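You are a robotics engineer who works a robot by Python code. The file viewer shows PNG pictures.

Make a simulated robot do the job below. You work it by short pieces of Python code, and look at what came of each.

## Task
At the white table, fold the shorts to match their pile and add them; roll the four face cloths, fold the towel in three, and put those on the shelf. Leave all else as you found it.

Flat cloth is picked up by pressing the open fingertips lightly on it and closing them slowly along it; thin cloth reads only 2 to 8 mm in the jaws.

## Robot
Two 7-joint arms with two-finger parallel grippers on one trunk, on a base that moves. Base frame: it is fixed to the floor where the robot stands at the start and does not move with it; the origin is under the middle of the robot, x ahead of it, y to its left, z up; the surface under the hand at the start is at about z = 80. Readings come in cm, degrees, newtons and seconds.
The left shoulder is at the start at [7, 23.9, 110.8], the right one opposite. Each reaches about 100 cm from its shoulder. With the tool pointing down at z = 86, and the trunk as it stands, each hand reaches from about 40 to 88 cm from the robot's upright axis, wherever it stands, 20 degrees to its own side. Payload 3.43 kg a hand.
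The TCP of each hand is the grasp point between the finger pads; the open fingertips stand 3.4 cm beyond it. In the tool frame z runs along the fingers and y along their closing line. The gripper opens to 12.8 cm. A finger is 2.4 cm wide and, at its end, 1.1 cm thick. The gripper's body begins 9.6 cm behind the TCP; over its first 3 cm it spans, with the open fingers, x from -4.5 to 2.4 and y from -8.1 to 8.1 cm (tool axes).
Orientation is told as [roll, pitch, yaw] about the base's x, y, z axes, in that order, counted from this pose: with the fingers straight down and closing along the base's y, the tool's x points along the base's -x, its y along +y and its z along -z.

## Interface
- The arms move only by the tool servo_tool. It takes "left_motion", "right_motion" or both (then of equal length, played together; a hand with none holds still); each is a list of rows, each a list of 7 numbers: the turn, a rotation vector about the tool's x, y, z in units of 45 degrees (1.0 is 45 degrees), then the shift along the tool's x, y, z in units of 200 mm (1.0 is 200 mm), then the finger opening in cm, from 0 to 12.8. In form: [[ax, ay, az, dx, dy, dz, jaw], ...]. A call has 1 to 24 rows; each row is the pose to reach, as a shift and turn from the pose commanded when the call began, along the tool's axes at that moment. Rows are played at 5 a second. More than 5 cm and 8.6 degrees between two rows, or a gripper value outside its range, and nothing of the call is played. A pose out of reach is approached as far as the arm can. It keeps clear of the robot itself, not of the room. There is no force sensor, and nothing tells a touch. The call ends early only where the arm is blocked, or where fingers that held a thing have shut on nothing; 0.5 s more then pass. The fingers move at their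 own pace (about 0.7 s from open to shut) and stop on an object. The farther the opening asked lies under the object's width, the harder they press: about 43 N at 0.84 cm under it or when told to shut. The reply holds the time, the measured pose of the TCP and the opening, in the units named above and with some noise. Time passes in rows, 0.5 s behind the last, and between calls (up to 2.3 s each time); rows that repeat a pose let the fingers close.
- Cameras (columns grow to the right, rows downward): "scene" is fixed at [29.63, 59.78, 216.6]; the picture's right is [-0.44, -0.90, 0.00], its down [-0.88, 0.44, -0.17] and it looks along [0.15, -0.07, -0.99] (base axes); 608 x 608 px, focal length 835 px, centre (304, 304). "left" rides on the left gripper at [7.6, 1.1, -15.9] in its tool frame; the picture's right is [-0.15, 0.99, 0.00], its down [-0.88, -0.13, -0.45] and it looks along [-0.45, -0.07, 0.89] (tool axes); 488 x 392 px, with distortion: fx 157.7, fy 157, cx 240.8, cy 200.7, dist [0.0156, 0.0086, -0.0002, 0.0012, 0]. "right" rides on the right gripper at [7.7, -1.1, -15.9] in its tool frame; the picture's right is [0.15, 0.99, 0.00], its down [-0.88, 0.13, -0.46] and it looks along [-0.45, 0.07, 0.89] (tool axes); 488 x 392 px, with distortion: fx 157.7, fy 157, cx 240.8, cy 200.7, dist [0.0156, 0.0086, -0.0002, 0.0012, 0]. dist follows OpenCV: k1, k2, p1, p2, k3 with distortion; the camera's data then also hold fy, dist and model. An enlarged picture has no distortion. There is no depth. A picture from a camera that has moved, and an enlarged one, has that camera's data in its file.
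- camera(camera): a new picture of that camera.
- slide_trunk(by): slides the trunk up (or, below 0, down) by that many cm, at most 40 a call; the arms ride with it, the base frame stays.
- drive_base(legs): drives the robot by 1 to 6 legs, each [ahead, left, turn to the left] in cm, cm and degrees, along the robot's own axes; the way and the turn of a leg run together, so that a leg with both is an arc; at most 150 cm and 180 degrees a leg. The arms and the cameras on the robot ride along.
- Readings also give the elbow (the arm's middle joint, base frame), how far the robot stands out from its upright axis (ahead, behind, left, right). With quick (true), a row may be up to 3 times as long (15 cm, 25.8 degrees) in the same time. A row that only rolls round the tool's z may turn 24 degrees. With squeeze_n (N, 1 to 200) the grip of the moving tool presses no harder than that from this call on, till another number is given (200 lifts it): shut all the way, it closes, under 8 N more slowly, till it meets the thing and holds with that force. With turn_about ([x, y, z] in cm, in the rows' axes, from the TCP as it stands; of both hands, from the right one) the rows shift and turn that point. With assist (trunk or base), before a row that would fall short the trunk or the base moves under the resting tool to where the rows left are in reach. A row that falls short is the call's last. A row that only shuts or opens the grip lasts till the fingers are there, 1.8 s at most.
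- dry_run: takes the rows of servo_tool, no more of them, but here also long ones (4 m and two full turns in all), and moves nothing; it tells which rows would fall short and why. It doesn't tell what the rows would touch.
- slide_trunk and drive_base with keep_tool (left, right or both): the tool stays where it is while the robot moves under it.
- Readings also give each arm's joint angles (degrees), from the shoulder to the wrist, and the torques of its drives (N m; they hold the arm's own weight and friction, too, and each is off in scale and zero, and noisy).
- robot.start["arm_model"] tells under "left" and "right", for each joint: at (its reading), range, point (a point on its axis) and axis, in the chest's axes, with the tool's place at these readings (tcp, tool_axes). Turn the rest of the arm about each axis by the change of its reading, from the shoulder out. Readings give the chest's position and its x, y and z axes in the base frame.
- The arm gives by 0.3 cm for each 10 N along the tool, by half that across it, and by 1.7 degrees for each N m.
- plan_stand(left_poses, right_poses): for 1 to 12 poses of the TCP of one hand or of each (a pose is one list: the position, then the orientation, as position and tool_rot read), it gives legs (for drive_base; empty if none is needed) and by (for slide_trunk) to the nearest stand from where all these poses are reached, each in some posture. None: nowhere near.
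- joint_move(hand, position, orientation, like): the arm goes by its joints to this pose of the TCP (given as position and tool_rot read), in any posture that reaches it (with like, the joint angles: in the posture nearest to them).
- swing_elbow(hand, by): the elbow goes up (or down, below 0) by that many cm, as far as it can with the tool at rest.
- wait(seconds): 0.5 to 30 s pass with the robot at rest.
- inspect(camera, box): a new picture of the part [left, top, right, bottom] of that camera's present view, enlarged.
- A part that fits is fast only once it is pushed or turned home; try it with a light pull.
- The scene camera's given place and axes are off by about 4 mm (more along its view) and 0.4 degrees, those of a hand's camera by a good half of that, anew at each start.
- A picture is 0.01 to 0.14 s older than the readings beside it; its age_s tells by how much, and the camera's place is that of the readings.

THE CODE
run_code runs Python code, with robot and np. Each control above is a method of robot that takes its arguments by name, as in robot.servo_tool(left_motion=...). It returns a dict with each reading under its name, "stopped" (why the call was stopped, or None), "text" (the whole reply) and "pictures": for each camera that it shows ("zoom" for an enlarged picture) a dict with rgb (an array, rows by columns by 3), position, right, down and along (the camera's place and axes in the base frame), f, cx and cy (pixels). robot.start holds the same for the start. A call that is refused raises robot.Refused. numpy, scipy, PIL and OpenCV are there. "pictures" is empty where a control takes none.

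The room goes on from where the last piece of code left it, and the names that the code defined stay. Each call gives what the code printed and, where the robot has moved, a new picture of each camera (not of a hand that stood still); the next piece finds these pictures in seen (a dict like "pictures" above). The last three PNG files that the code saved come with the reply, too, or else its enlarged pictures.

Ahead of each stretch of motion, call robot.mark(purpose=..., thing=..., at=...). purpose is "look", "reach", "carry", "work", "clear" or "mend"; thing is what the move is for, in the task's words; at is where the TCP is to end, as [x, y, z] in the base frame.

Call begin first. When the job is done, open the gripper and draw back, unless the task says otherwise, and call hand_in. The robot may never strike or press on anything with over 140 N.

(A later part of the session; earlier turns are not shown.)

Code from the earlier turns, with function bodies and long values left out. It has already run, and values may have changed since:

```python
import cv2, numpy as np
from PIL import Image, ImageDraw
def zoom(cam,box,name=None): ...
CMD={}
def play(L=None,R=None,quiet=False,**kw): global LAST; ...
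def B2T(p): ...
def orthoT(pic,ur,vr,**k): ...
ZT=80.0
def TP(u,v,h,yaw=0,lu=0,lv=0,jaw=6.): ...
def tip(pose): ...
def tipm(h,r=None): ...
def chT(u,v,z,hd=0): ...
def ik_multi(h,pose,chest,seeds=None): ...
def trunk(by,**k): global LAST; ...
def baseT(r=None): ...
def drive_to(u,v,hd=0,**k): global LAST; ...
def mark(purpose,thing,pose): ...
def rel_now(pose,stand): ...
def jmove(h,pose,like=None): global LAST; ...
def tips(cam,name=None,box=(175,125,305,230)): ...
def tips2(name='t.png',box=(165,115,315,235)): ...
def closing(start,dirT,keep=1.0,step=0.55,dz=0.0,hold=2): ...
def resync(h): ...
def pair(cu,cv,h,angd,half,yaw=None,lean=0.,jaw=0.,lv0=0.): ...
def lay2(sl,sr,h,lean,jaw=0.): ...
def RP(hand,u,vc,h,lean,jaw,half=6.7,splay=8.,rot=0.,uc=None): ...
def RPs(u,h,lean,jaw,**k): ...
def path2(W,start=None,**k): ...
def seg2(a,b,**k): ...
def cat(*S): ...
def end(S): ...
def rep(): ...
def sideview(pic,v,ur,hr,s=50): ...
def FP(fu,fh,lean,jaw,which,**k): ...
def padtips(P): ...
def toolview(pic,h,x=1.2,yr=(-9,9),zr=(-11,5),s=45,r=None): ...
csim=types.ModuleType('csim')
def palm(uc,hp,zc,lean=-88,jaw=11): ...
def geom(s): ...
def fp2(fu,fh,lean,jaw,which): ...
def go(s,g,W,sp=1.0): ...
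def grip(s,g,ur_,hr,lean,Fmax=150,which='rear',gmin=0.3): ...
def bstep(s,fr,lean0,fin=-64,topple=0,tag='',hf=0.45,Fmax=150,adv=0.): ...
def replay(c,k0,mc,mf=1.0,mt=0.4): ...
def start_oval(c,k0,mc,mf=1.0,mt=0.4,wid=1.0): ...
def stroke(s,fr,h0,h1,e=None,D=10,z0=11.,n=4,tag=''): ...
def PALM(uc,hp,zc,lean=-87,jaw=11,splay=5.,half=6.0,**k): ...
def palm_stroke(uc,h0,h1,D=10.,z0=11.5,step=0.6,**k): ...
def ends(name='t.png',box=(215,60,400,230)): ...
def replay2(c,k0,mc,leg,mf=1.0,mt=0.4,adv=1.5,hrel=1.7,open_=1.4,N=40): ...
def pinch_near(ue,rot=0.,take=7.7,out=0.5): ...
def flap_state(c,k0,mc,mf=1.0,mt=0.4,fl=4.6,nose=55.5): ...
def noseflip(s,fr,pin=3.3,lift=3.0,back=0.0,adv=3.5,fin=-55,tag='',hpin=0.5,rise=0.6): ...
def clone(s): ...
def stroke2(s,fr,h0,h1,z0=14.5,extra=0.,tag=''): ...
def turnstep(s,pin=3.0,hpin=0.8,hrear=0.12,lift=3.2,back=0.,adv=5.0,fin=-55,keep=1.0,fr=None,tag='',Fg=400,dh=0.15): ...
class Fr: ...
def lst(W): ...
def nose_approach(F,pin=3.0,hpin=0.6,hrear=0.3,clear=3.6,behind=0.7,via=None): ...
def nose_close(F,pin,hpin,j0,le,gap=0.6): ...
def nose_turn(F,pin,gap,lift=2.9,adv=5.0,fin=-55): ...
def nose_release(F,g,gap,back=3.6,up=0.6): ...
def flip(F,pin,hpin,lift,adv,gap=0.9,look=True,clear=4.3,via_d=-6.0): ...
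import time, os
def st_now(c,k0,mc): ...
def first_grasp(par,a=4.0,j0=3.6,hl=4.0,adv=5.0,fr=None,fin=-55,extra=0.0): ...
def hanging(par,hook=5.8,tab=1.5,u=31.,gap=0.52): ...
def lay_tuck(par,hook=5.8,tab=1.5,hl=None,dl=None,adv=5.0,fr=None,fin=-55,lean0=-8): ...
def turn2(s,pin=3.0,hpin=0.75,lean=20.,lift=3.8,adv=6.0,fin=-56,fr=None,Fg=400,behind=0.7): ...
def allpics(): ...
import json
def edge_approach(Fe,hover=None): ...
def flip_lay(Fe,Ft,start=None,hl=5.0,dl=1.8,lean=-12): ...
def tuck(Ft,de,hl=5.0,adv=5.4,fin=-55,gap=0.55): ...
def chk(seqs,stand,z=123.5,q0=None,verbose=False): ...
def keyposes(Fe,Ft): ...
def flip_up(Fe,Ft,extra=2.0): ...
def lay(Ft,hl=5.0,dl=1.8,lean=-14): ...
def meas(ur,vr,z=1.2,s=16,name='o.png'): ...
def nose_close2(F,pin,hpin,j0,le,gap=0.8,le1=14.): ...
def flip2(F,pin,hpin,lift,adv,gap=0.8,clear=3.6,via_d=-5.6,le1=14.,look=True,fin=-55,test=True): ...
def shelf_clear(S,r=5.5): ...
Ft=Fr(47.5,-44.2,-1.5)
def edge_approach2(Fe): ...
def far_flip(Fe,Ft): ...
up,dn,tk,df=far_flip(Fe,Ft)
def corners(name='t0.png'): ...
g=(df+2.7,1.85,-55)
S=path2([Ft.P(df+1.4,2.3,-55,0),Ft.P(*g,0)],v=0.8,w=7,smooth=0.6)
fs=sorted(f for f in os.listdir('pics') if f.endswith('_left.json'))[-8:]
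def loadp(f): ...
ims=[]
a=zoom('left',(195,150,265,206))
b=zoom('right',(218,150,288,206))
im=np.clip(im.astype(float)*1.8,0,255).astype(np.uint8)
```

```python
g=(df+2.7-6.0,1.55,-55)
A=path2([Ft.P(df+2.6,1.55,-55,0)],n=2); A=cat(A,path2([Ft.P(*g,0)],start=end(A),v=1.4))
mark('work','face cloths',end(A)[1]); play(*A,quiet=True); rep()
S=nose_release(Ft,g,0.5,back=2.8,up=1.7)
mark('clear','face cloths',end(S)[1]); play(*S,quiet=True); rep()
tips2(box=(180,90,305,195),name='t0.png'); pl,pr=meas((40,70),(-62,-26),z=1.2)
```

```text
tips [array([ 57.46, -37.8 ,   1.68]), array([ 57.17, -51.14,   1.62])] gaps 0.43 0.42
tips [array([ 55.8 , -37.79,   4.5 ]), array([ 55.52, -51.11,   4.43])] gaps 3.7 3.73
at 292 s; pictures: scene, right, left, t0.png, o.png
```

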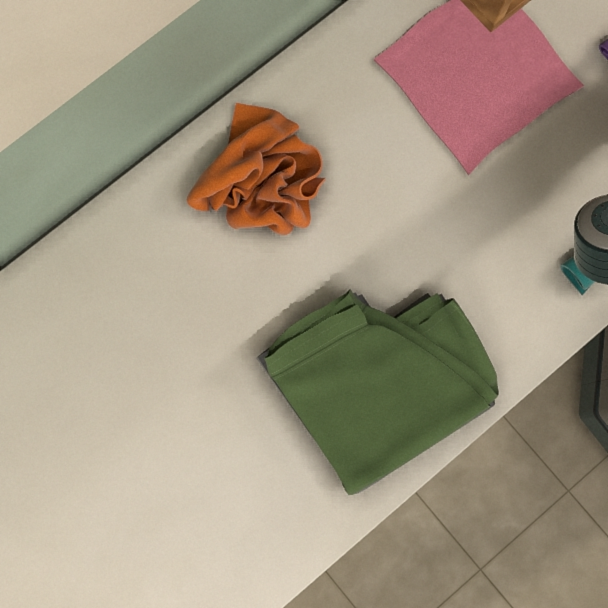

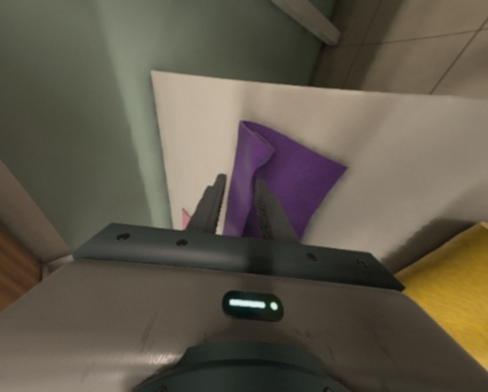

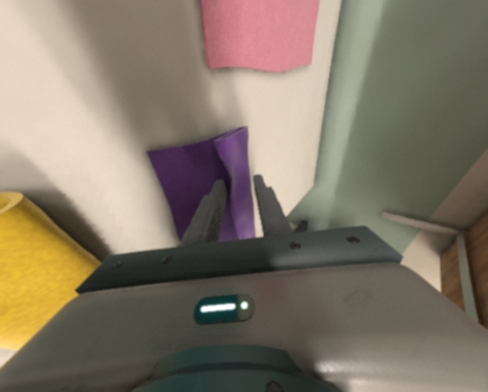

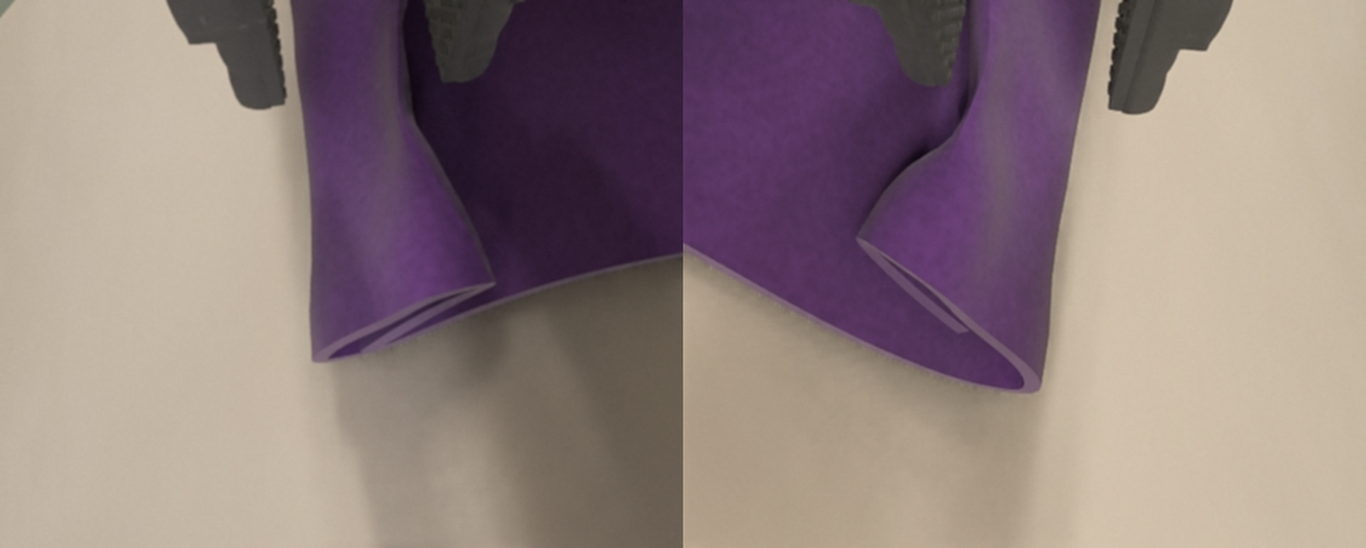

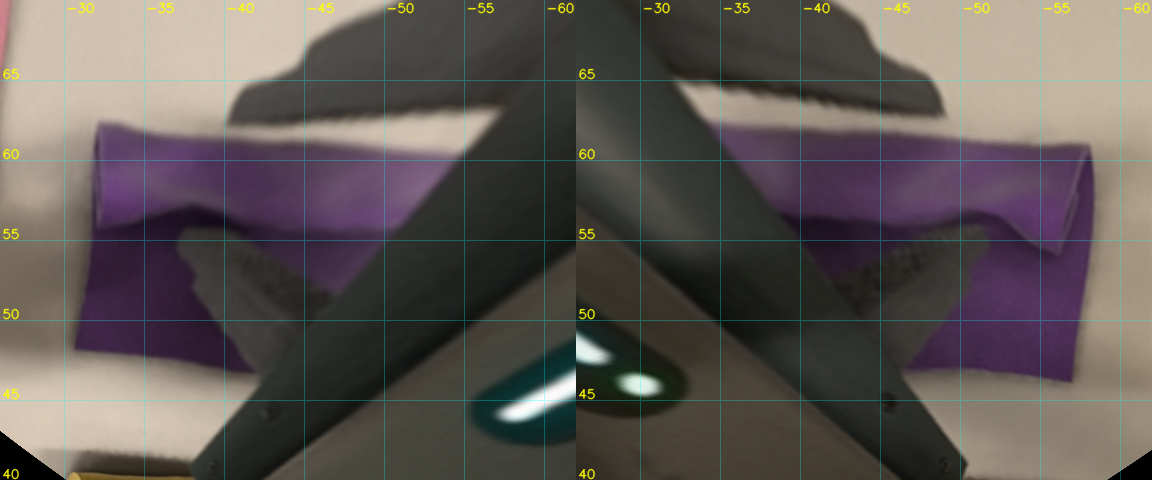

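```python
F=Fr(61.1,-44.6,-3.4)
S,j0,le=nose_approach(F,2.8,0.8,clear=3.2,via=[F.F(-5.4,3.3,-28,3.8)]); S=cat(S,nose_close2(F,2.8,0.8,j0,le,gap=0.8,le1=13))
c_=shelf_clear(S); print('shelf clearance',c_)
if c_>1.5:
    g=flip2(F,2.8,0.8,3.5,5.0,clear=3.2,via_d=-5.4,le1=13.); print(g)
```

```text
shelf clearance 2.5
every row is in reach
tips [array([ 59.1 , -37.84,   0.93]), array([ 58.36, -51.11,   0.94])] gaps 1.44 1.25
tips [array([ 54.04, -37.5 ,   2.06]), array([ 53.26, -50.81,   1.99])] gaps 0.82 0.61
(-7.4, np.float64(1.9558552597901389), -55)
at 300 s; pictures: scene, right, left, t1.png, t0.png
```

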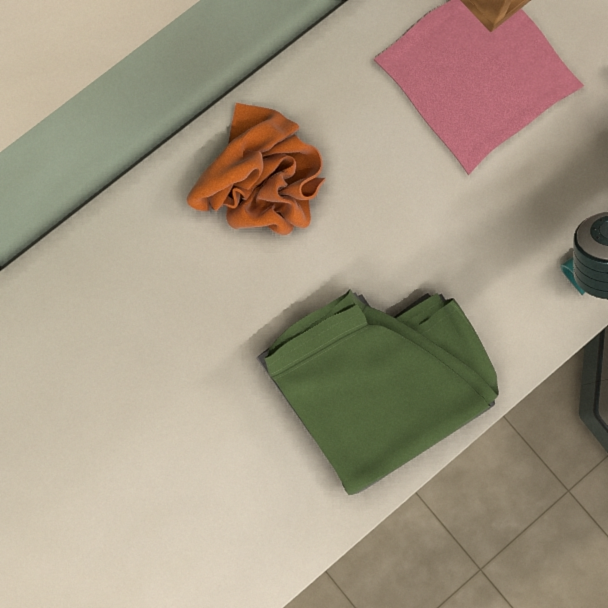

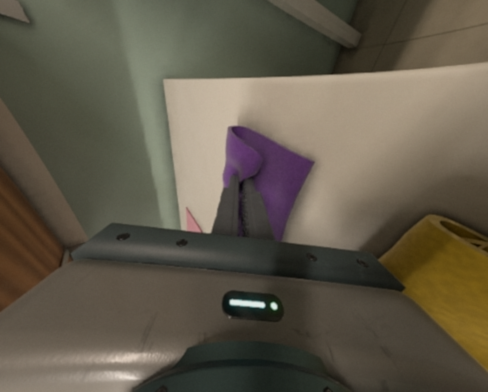

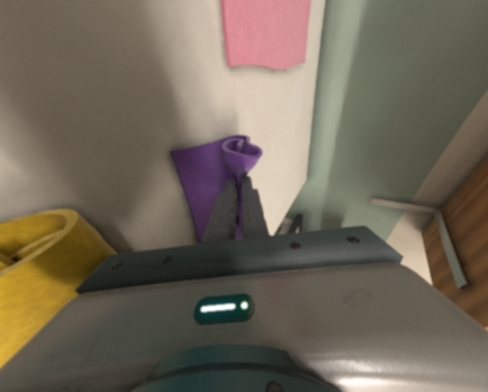

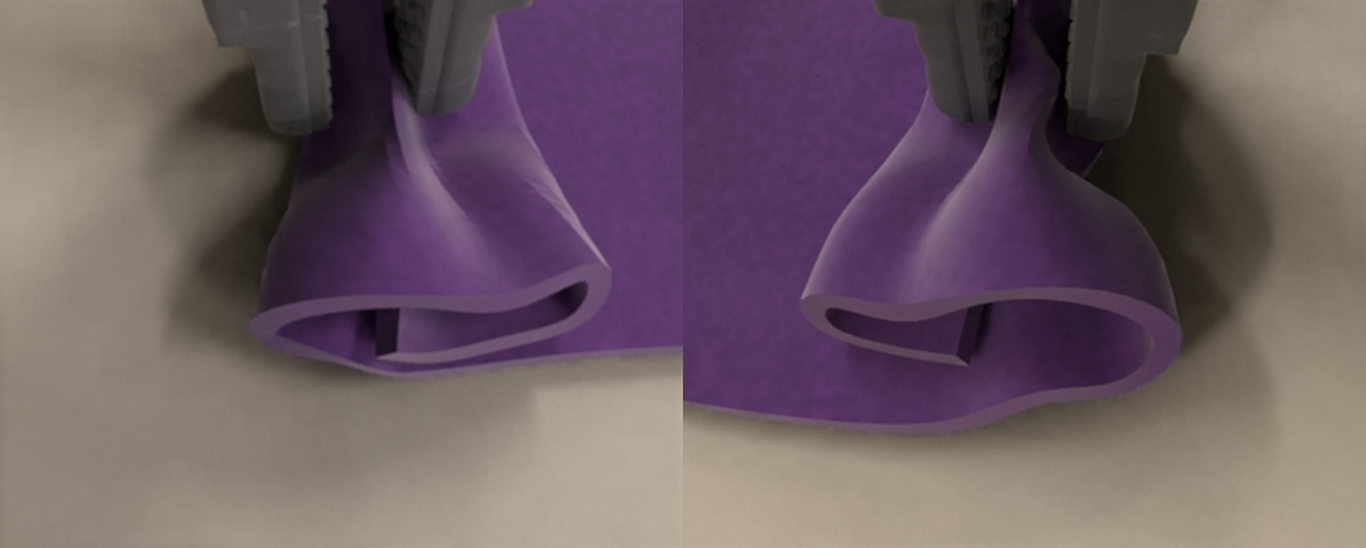

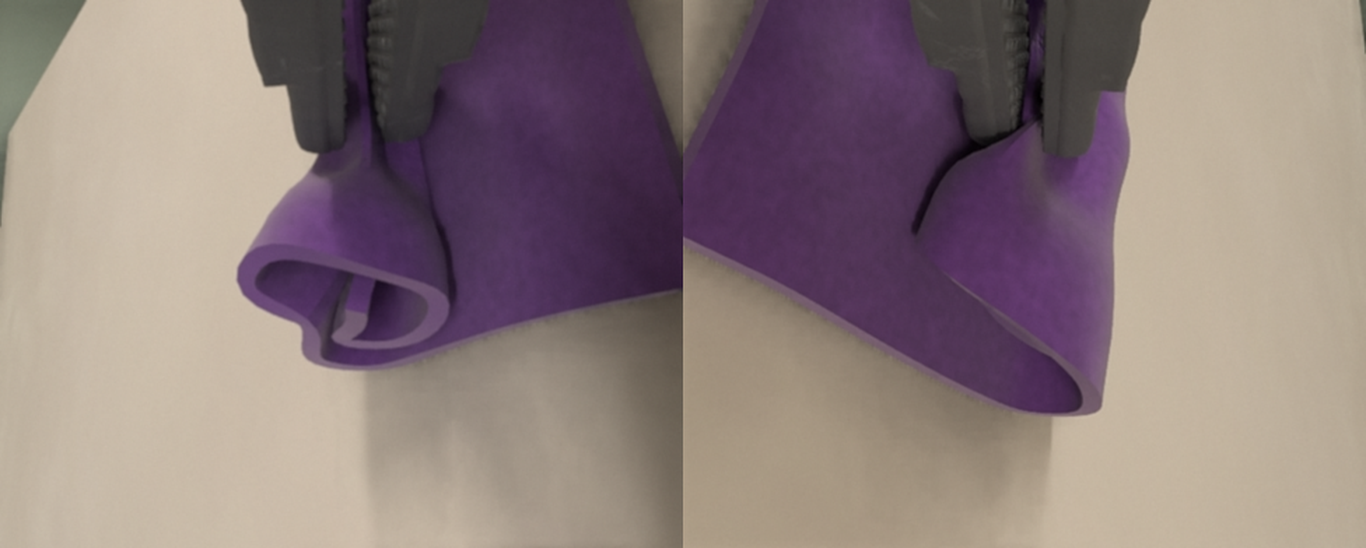

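```python
pl,pr=meas((38,68),(-62,-26),z=1.2)
a=zoom('left',(200,125,280,189)); b=zoom('right',(205,118,285,182))
im=np.hstack([a['rgb'][::-1,::-1],b['rgb'][::-1,::-1]]); im=np.clip(im.astype(float)*1.5,0,255).astype(np.uint8); Image.fromarray(im).resize((1464,588),Image.LANCZOS).save('t0.png')
```

```text
at 300 s; pictures: o.png, t0.png
```

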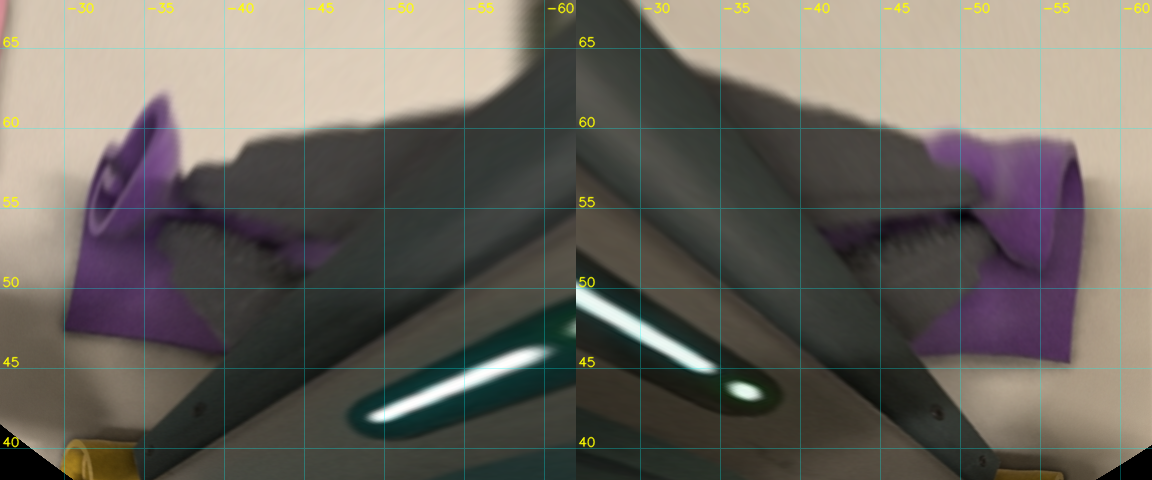

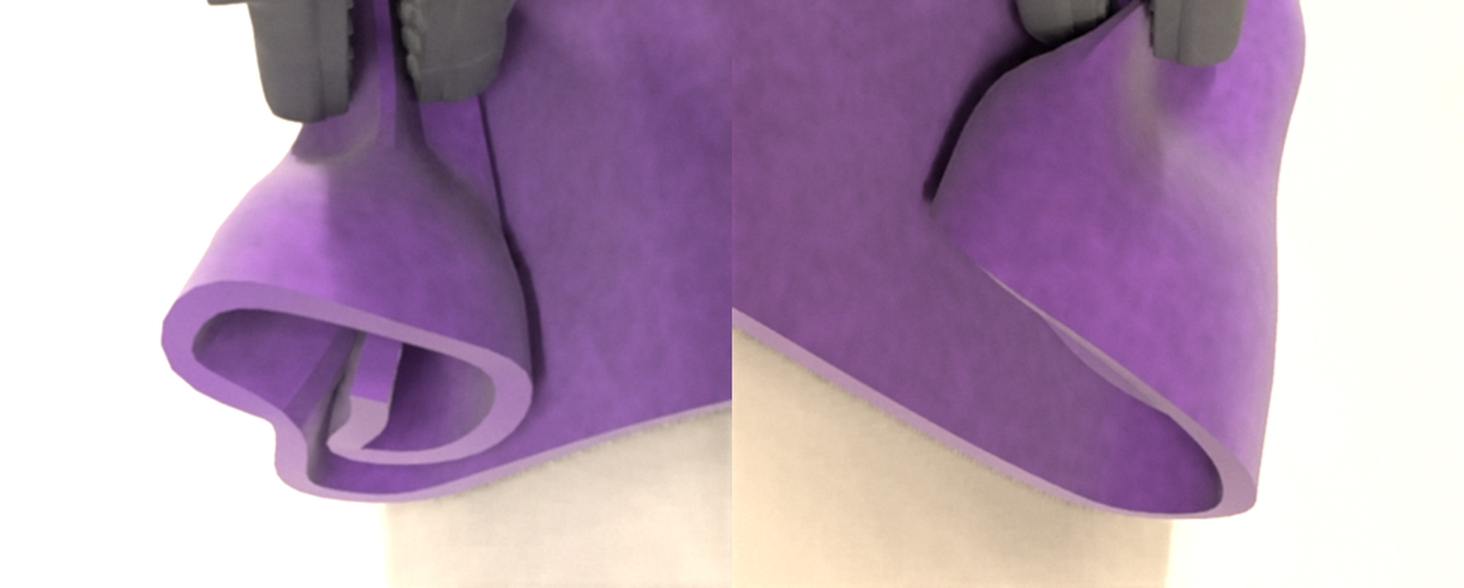

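```python
F2=Fr(61.1-0.85,-44.6,-3.4+5.5); g2=(g[0],g[1]+0.25,-55)
A=path2([F2.P(*g2,0)],n=3)
sv=dict(CMD); CMD['left'],CMD['right']=end(A)
B=nose_release(F2,g2,0.8,back=2.6,up=1.5); CMD.update(sv)
mark('work','face cloths',end(A)[1]); play(*A,quiet=True)
mark('clear','face cloths',end(B)[1]); play(*B,quiet=True); rep()
def look2(box=(180,90,305,195),k=1.4,name='t0.png'):
    tips2(box=box,name=name); im=np.array(Image.open(name)).astype(float)*k; Image.fromarray(np.clip(im,0,255).astype(np.uint8)).save(name)
look2(); pl,pr=meas((38,68),(-62,-26),z=1.2)
```

```text
tips [array([ 51.08, -38.27,   4.95]), array([ 51.65, -51.63,   4.83])] gaps 3.97 4.03
at 303 s; pictures: scene, right, left, t0.png, o.png
```

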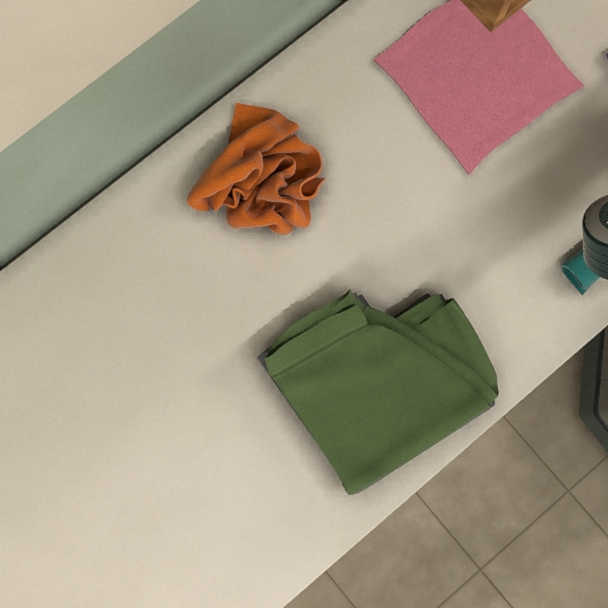

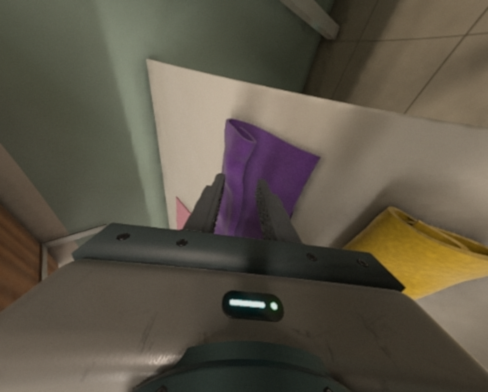

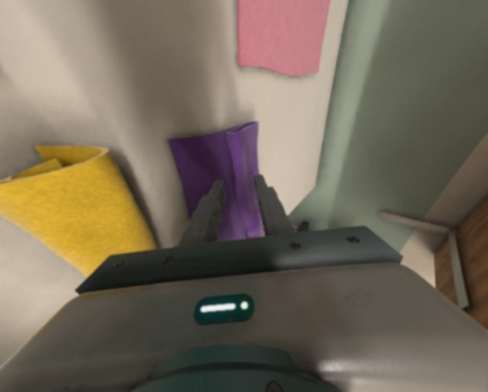

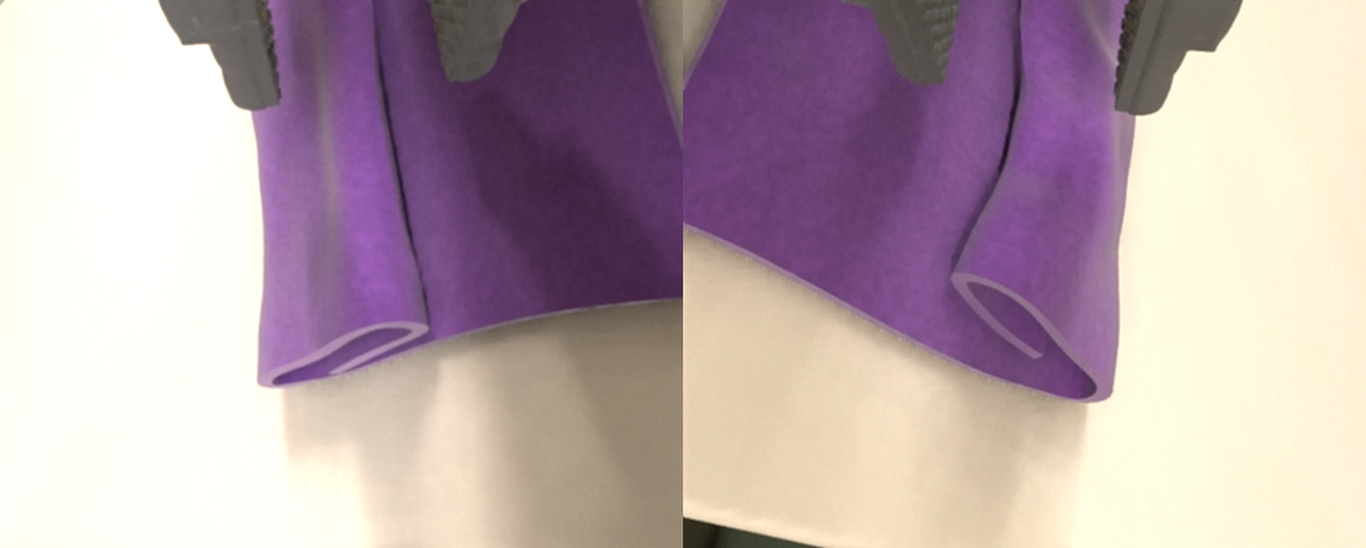

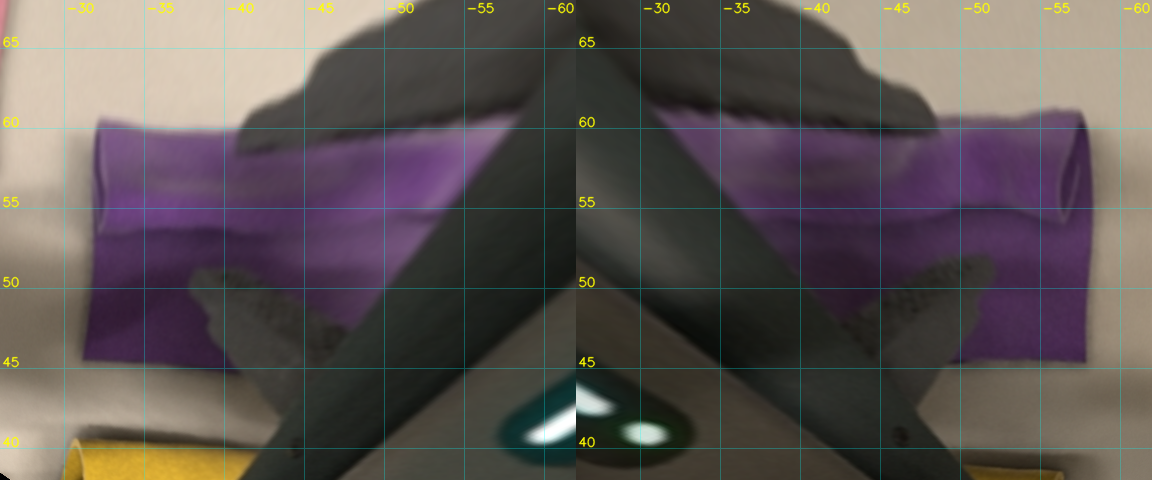

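```python
F=Fr(60.6,-44.4,0.5); pin,hpin,behind=3.3,0.8,1.5
j0=pin+behind; le=np.degrees(np.arcsin((hpin-0.3)/j0))
S=path2([F.F(-6.0,3.3,-28,4.2),F.F(-pin,3.0,le*0.4,j0)],v=2.2,smooth=1.0)
print(shelf_clear(S)); mark('mend','face cloths',end(S)[1]); play(*S,quiet=True); rep()
pl,pr=meas((44,68),(-62,-26),z=0.7,s=18); look2(box=(180,100,305,205))
```

```text
3.3
tips [array([ 59.58, -37.75,   3.04]), array([ 59.76, -51.08,   2.93])] gaps 4.7 4.78
at 305 s; pictures: scene, right, left, o.png, t0.png
```

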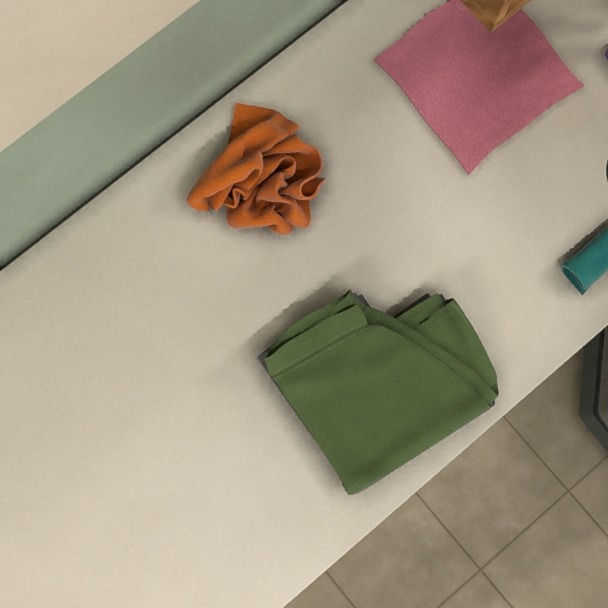

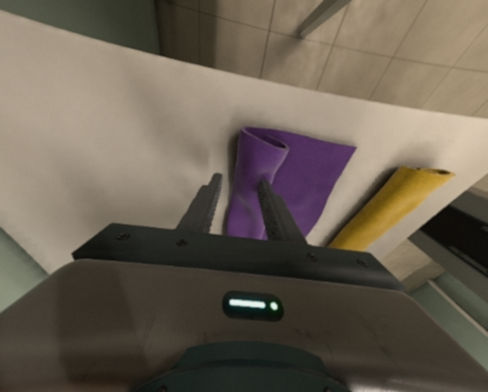

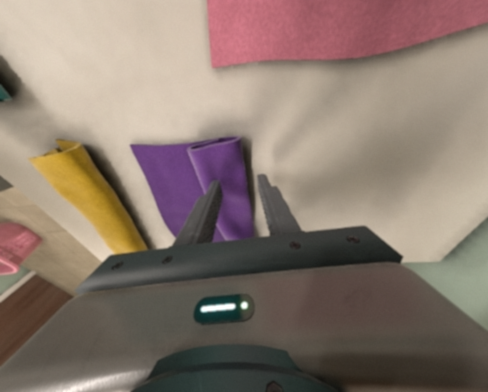

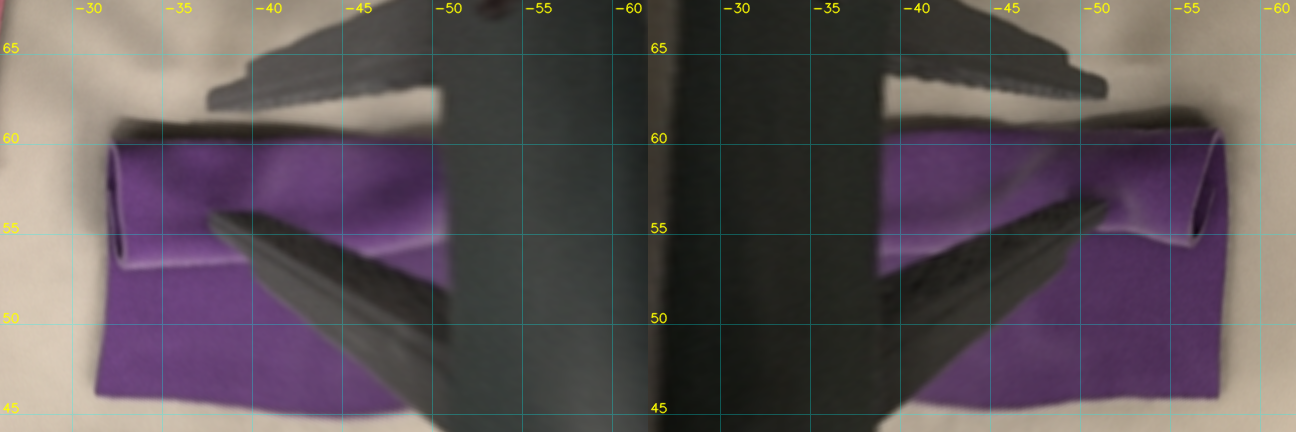

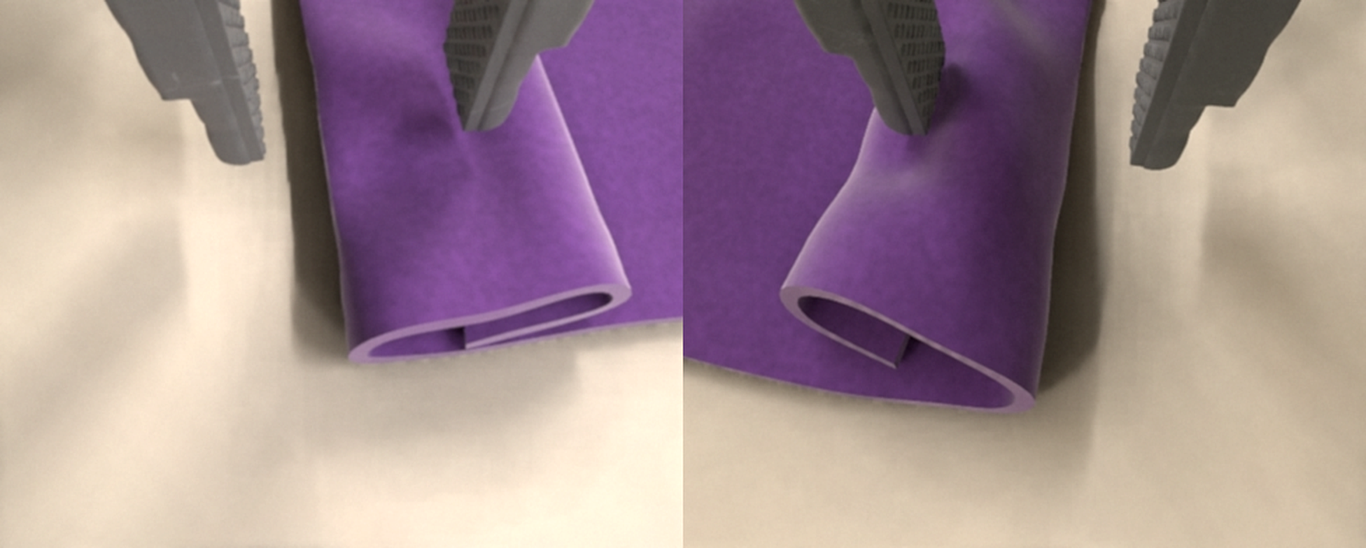

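```python
PAR2=[(1.0,0.7,0.6),(1.15,0.5,1.0),(1.35,0.5,0.7)]
def st_p(par,hook=3.3,top=4.9):
    c,k0,mc=par
    s=csim.Sim(csim.curve([(1.9,185),(top,-5),(1.5,180),(hook-0.4,0)],nose=60.4),c=c,k0=k0,mc=mc,mf=1.0,mt=0.4); s.run(None,None,0.5); return s
SP=[st_p(p) for p in PAR2]
for s in SP: print(np.round(geom(s),1),round(s.turn()),round(s.X[0,0],1),round(s.X[-1,0],1))
def squeeze(s,keep=(1.,1.),hf=0.36,fr=None,Fg=400):
    uf,ur_,H=geom(s); a,b=uf-0.5,ur_+0.5; j0=b-a
    g=((a+b)/2,3,0,j0); g=go(s,g,[((a+b)/2,hf,0,j0)],sp=2); j=j0; k=0
    while j>0.3:
        kk=keep[0] if j0-j<3.3 else keep[1]
        j-=0.1; a+=0.1*kk; b-=0.1*(1-kk); g1=((a+b)/2,hf,0,j); s.run(g,g1,0.02); g=g1; k+=1
        if fr is not None and k==33: fr.append((s.X.copy(),g,'t%d'%s.turn()))
        if j<2.2 and s.Fn>Fg: break
    if fr is not None: fr.append((s.X.copy(),g,'gap %.1f t%d'%(j,s.turn())))
    return g
fr=[]; SQ={}
for keep in [(1.,1.),(1.,0.),(0.5,0.5),(0.,0.)]:
    for ip,s0 in enumerate(SP):
        s=clone(s0); g=squeeze(s,keep,fr=fr); SQ[keep,ip]=(s,g); print(keep,ip,round(g[3],1),round(s.turn()),round(g[0]-s.X[0,0],1))
csim.draw(fr,ur=(50,66),name='sim.png',s=16,H=7,cols=6)
```

```text
[54.9 61.   1.5] 360 44.7 58.2
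[55.3 61.3  1.6] 360 44.6 58.2
[55.2 61.3  1.8] 360 44.5 57.8
(1.0, 1.0) 0 0.6 261 16.4
(1.0, 1.0) 1 0.7 371 16.2
(1.0, 1.0) 2 0.6 294 16.3
(1.0, 0.0) 0 0.7 268 16.1
(1.0, 0.0) 1 1.1 301 14.7
(1.0, 0.0) 2 0.6 296 16.1
(0.5, 0.5) 0 0.7 275 15.5
(0.5, 0.5) 1 1.3 324 15.0
(0.5, 0.5) 2 0.6 299 15.3
(0.0, 0.0) 0 0.8 455 14.9
(0.0, 0.0) 1 0.8 264 15.3
(0.0, 0.0) 2 0.9 284 14.0
at 305 s; pictures: sim.png
```

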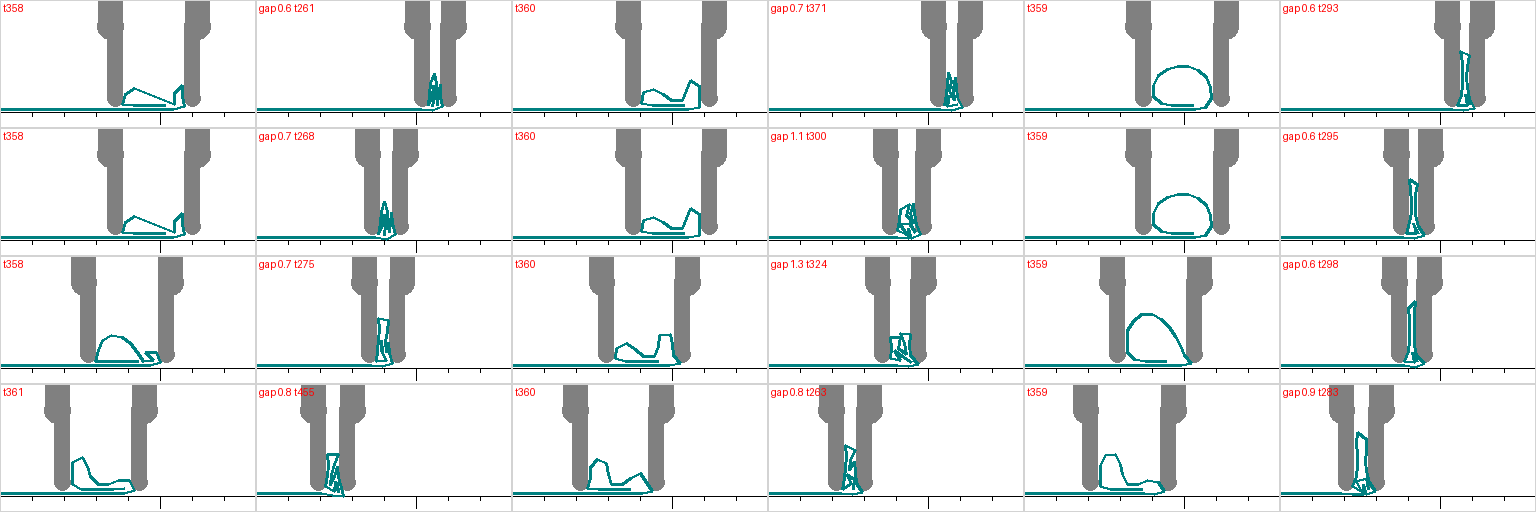

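```python
def pushback(s,d=4.0,fr=None,hr=0.55):
    uf,ur_,H=geom(s); a=uf-1.0-0.4-0.3; j=0.3     # front pad
    def G(j): 
        le=-np.degrees(np.arcsin(min(0.25,(hr-0.25)/(j+1.0)))); 
        return fp2(a,0.24+0.5*abs(np.sin(np.radians(le))),le,j,'front')
    g0=G(j); g=(g0[0],3,g0[2],j); g=go(s,g,[g0],sp=2)
    for k in range(int((d+0.4)/0.1)):
        j+=0.1; g1=G(j); s.run(g,g1,0.025); g=g1
        if fr is not None and k==23: fr.append((s.X.copy(),g,'t%d'%s.turn()))
    if fr is not None: fr.append((s.X.copy(),g,'t%d'%s.turn()))
    g=go(s,g,[(g[0]-0.5,4,g[2],j-0.5)],sp=1.5); s.run(None,None,0.35)
    uf,ur_,H=geom(s); r_=(round(s.turn()),round(ur_-uf,1),round(H,1),round(ur_-s.X[0,0],1),round(ur_-s.X[-1,0],1))
    if fr is not None: fr.append((s.X.copy(),None,'t%d w%.1f h%.1f left%.1f gap%.1f'%r_))
    return r_
fr=[]; PB={}
for d_ in (3.0,4.2):
    for ip,s0 in enumerate(SP):
        s=clone(s0); print(d_,ip,pushback(s,d_,fr=fr)); PB[d_,ip]=s
csim.draw(fr,ur=(50,66),name='sim.png',s=16,H=6,cols=6)
```

```text
3.0 0 (360, np.float64(4.9), np.float64(1.5), np.float64(17.8), np.float64(2.1))
3.0 1 (360, np.float64(4.6), np.float64(1.8), np.float64(18.0), np.float64(1.8))
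3.0 2 (359, np.float64(4.3), np.float64(2.3), np.float64(17.8), np.float64(1.6))
4.2 0 (360, np.float64(4.3), np.float64(1.6), np.float64(18.4), np.float64(1.5))
4.2 1 (360, np.float64(4.0), np.float64(1.8), np.float64(18.6), np.float64(1.2))
4.2 2 (360, np.float64(3.7), np.float64(2.4), np.float64(18.4), np.float64(1.0))
at 305 s; pictures: sim.png
```

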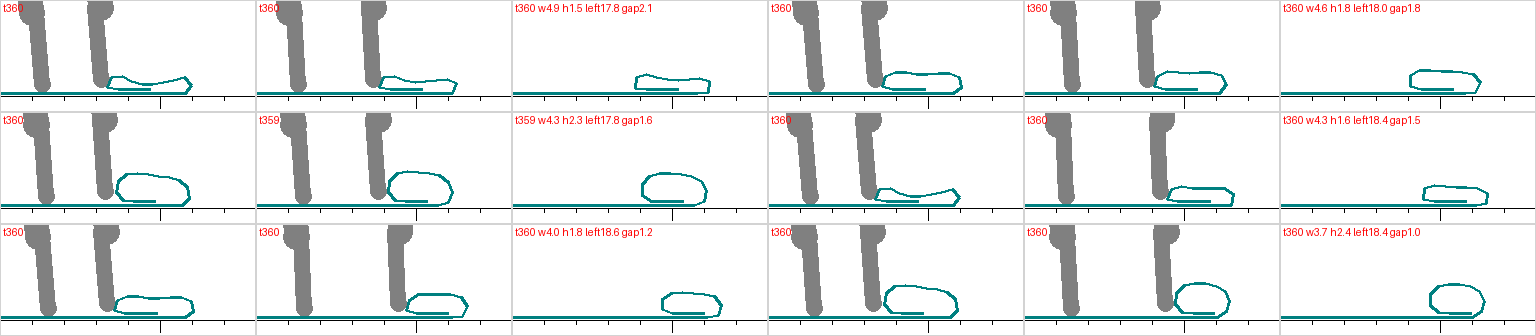

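```python
Fp=Fr(51.6,-44.6,1.5,half=7.0)
def PB_(j,dh=0.):
    s_=0.25/(j+1.0); return Fp.F(0,0.33+s_+dh,-np.degrees(np.arcsin(s_)),j)
A=path2([Fp.F(1.2,2.9,-7,1.6),PB_(0.4,1.3)],v=2.0,smooth=0.8); A=cat(A,seg2(end(A),PB_(0.4),n=3))
B=lst([PB_(j) for j in np.linspace(0.4,4.7,10)[1:]]+[PB_(4.7)])
mark('mend','face cloths',end(B)[1]); play(*cat(A,B),quiet=True); rep()
pl,pr=meas((42,68),(-62,-26),z=0.8,s=18); look2(box=(200,100,325,205))
```

```text
tips [array([ 53.67, -37.59,   0.79]), array([ 54.11, -51.57,   0.75])] gaps 4.66 4.64
at 309 s; pictures: scene, right, left, o.png, t0.png
```

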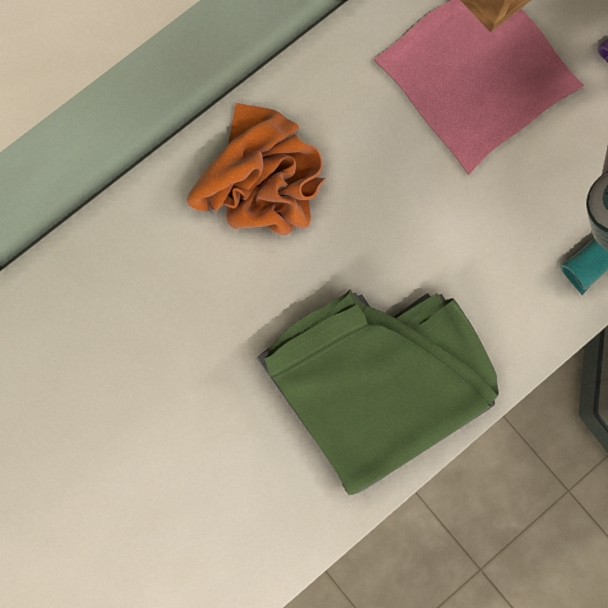

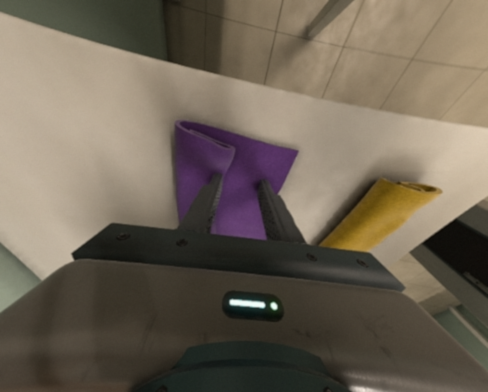

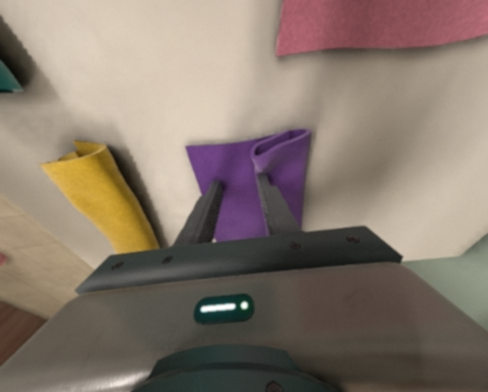

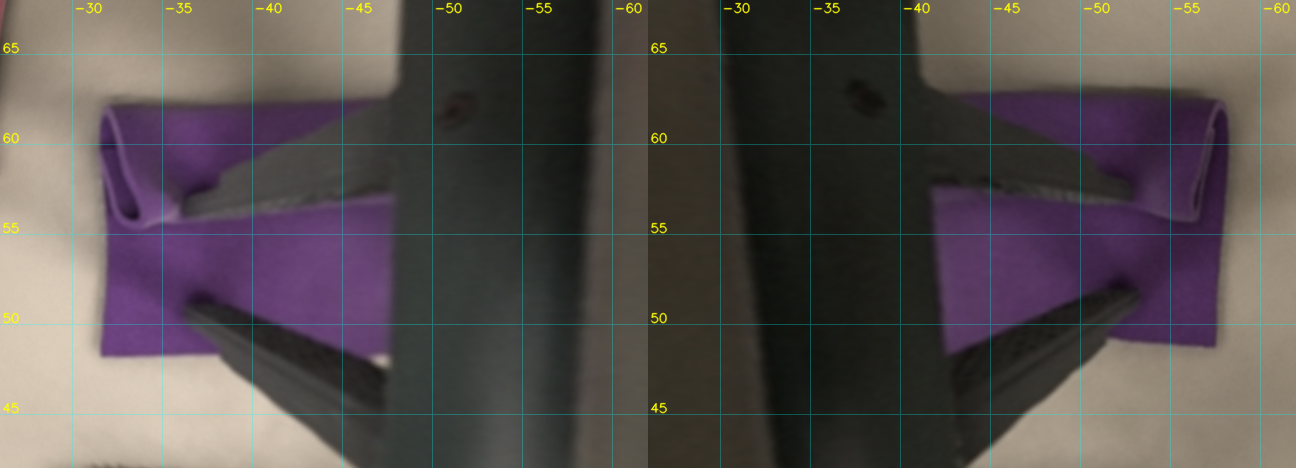

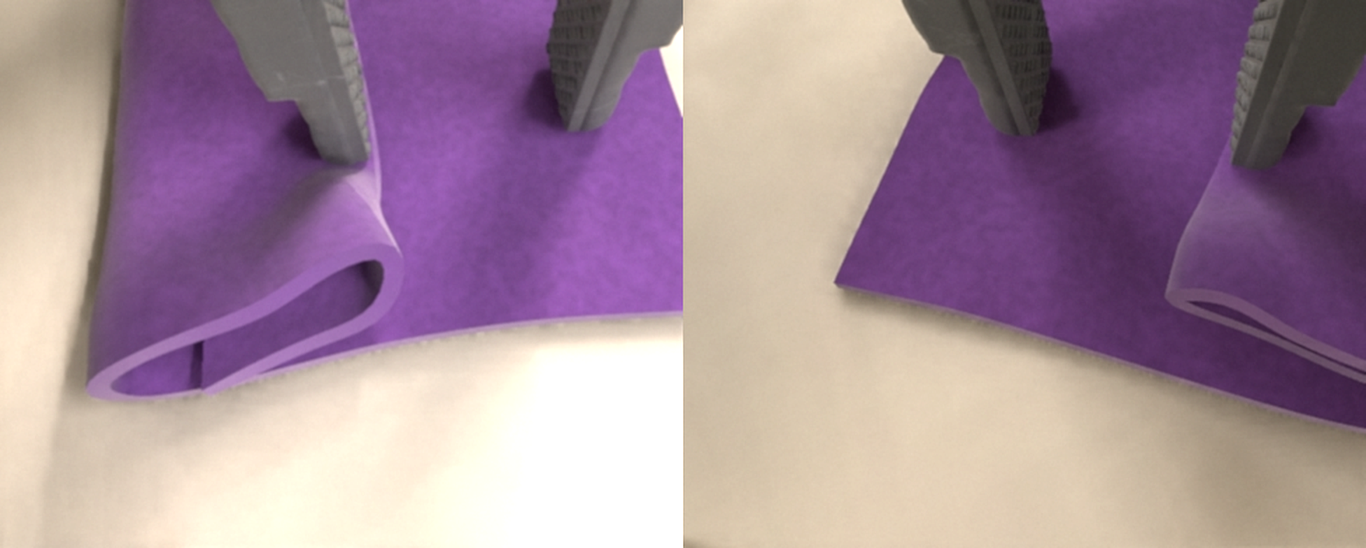

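```python
def PB2(j):
    s_=0.47/(j+1.0); return Fp.F(0,0.17+s_,-np.degrees(np.arcsin(s_)),j)
A=path2([PB2(4.7)],n=3)
B=lst([PB2(j) for j in np.linspace(4.7,8.2,9)[1:]]+[PB2(8.2)])
mark('mend','face cloths',end(B)[1]); play(*cat(A,B),quiet=True); rep()
pl,pr=meas((42,68),(-62,-26),z=0.8,s=18)
a=zoom('left',(215,95,340,200)); b=zoom('right',(145,95,270,200))
im=np.hstack([a['rgb'][::-1,::-1],b['rgb'][::-1,::-1]]); im=np.clip(im.astype(float)*1.4,0,255).astype(np.uint8); Image.fromarray(im).resize((1366,549),Image.LANCZOS).save('t0.png')
```

```text
tips [array([ 55.39, -37.53,   0.77]), array([ 55.8 , -51.5 ,   0.73])] gaps 8.16 8.14
at 312 s; pictures: scene, right, left, o.png, t0.png
```

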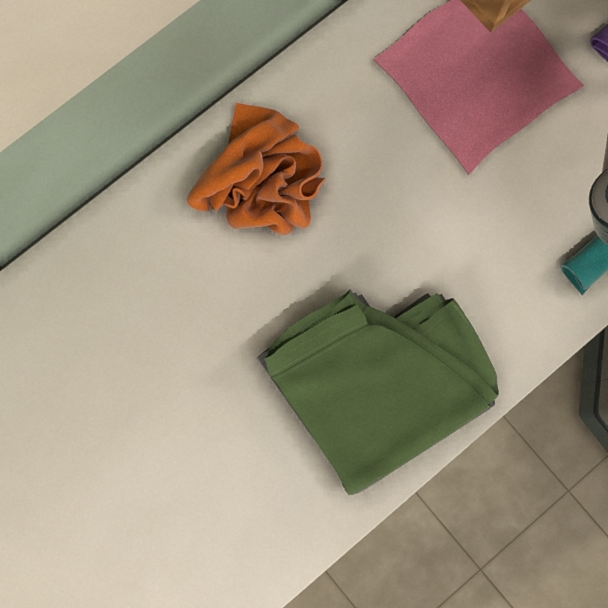

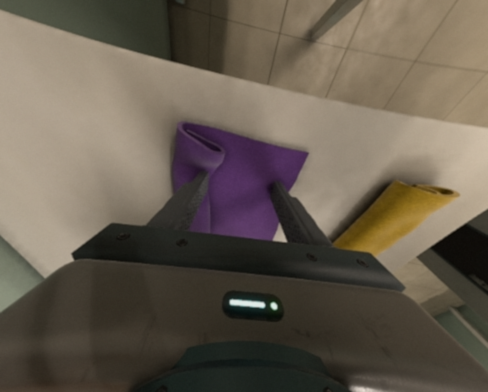

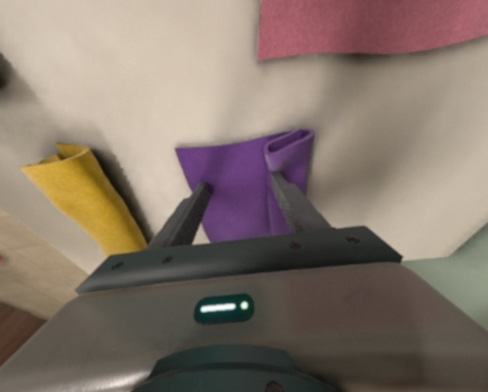

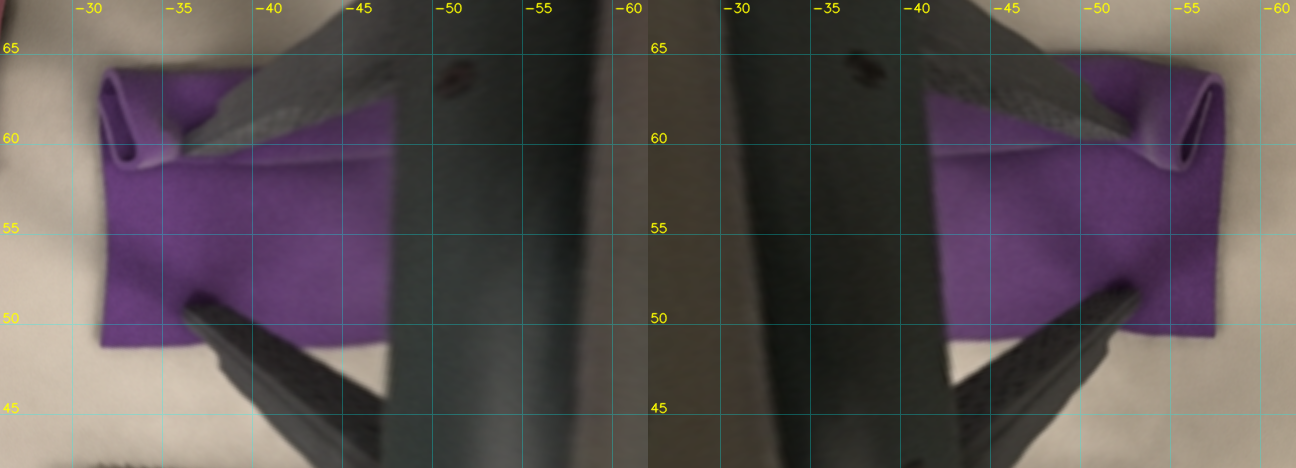

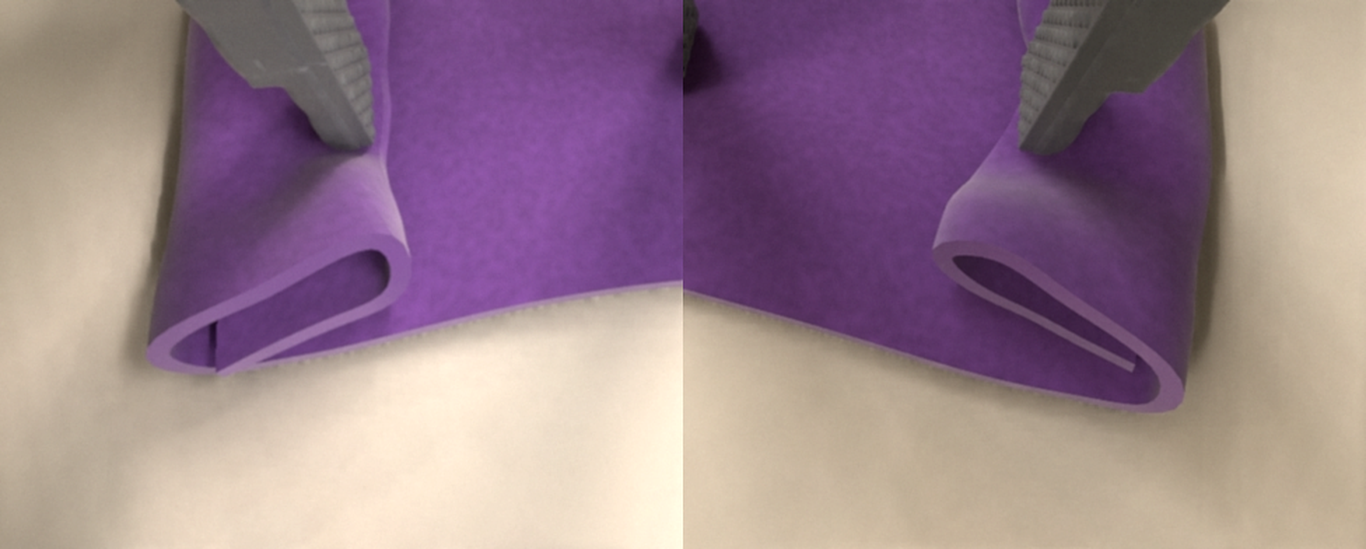

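```python
Fp=Fr(51.6-3.3,-44.6,1.5,half=7.0)
A=path2([PB2(8.2)],v=1.3)
F=Fr(64.55-3.3,-44.5,1.5); pin,hpin,behind=3.0,0.8,1.5
j0=pin+behind; le=np.degrees(np.arcsin((hpin-0.3)/j0))
B=path2([Fp.F(0.3,2.4,-3,7.8),F.F(-pin-3,3.2,0,6.0),F.F(-pin,3.0,le*0.4,j0)],start=end(A),v=2.2,smooth=1.0)
print(shelf_clear(cat(A,B))); mark('mend','face cloths',end(B)[1]); play(*cat(A,B),quiet=True); rep()
pl,pr=meas((42,68),(-62,-26),z=0.8,s=18); look2(box=(180,100,305,205))
```

```text
2.6
tips [array([ 60.27, -37.91,   3.02]), array([ 60.69, -51.22,   2.9 ])] gaps 4.56 4.54
at 315 s; pictures: scene, right, left, o.png, t0.png
```

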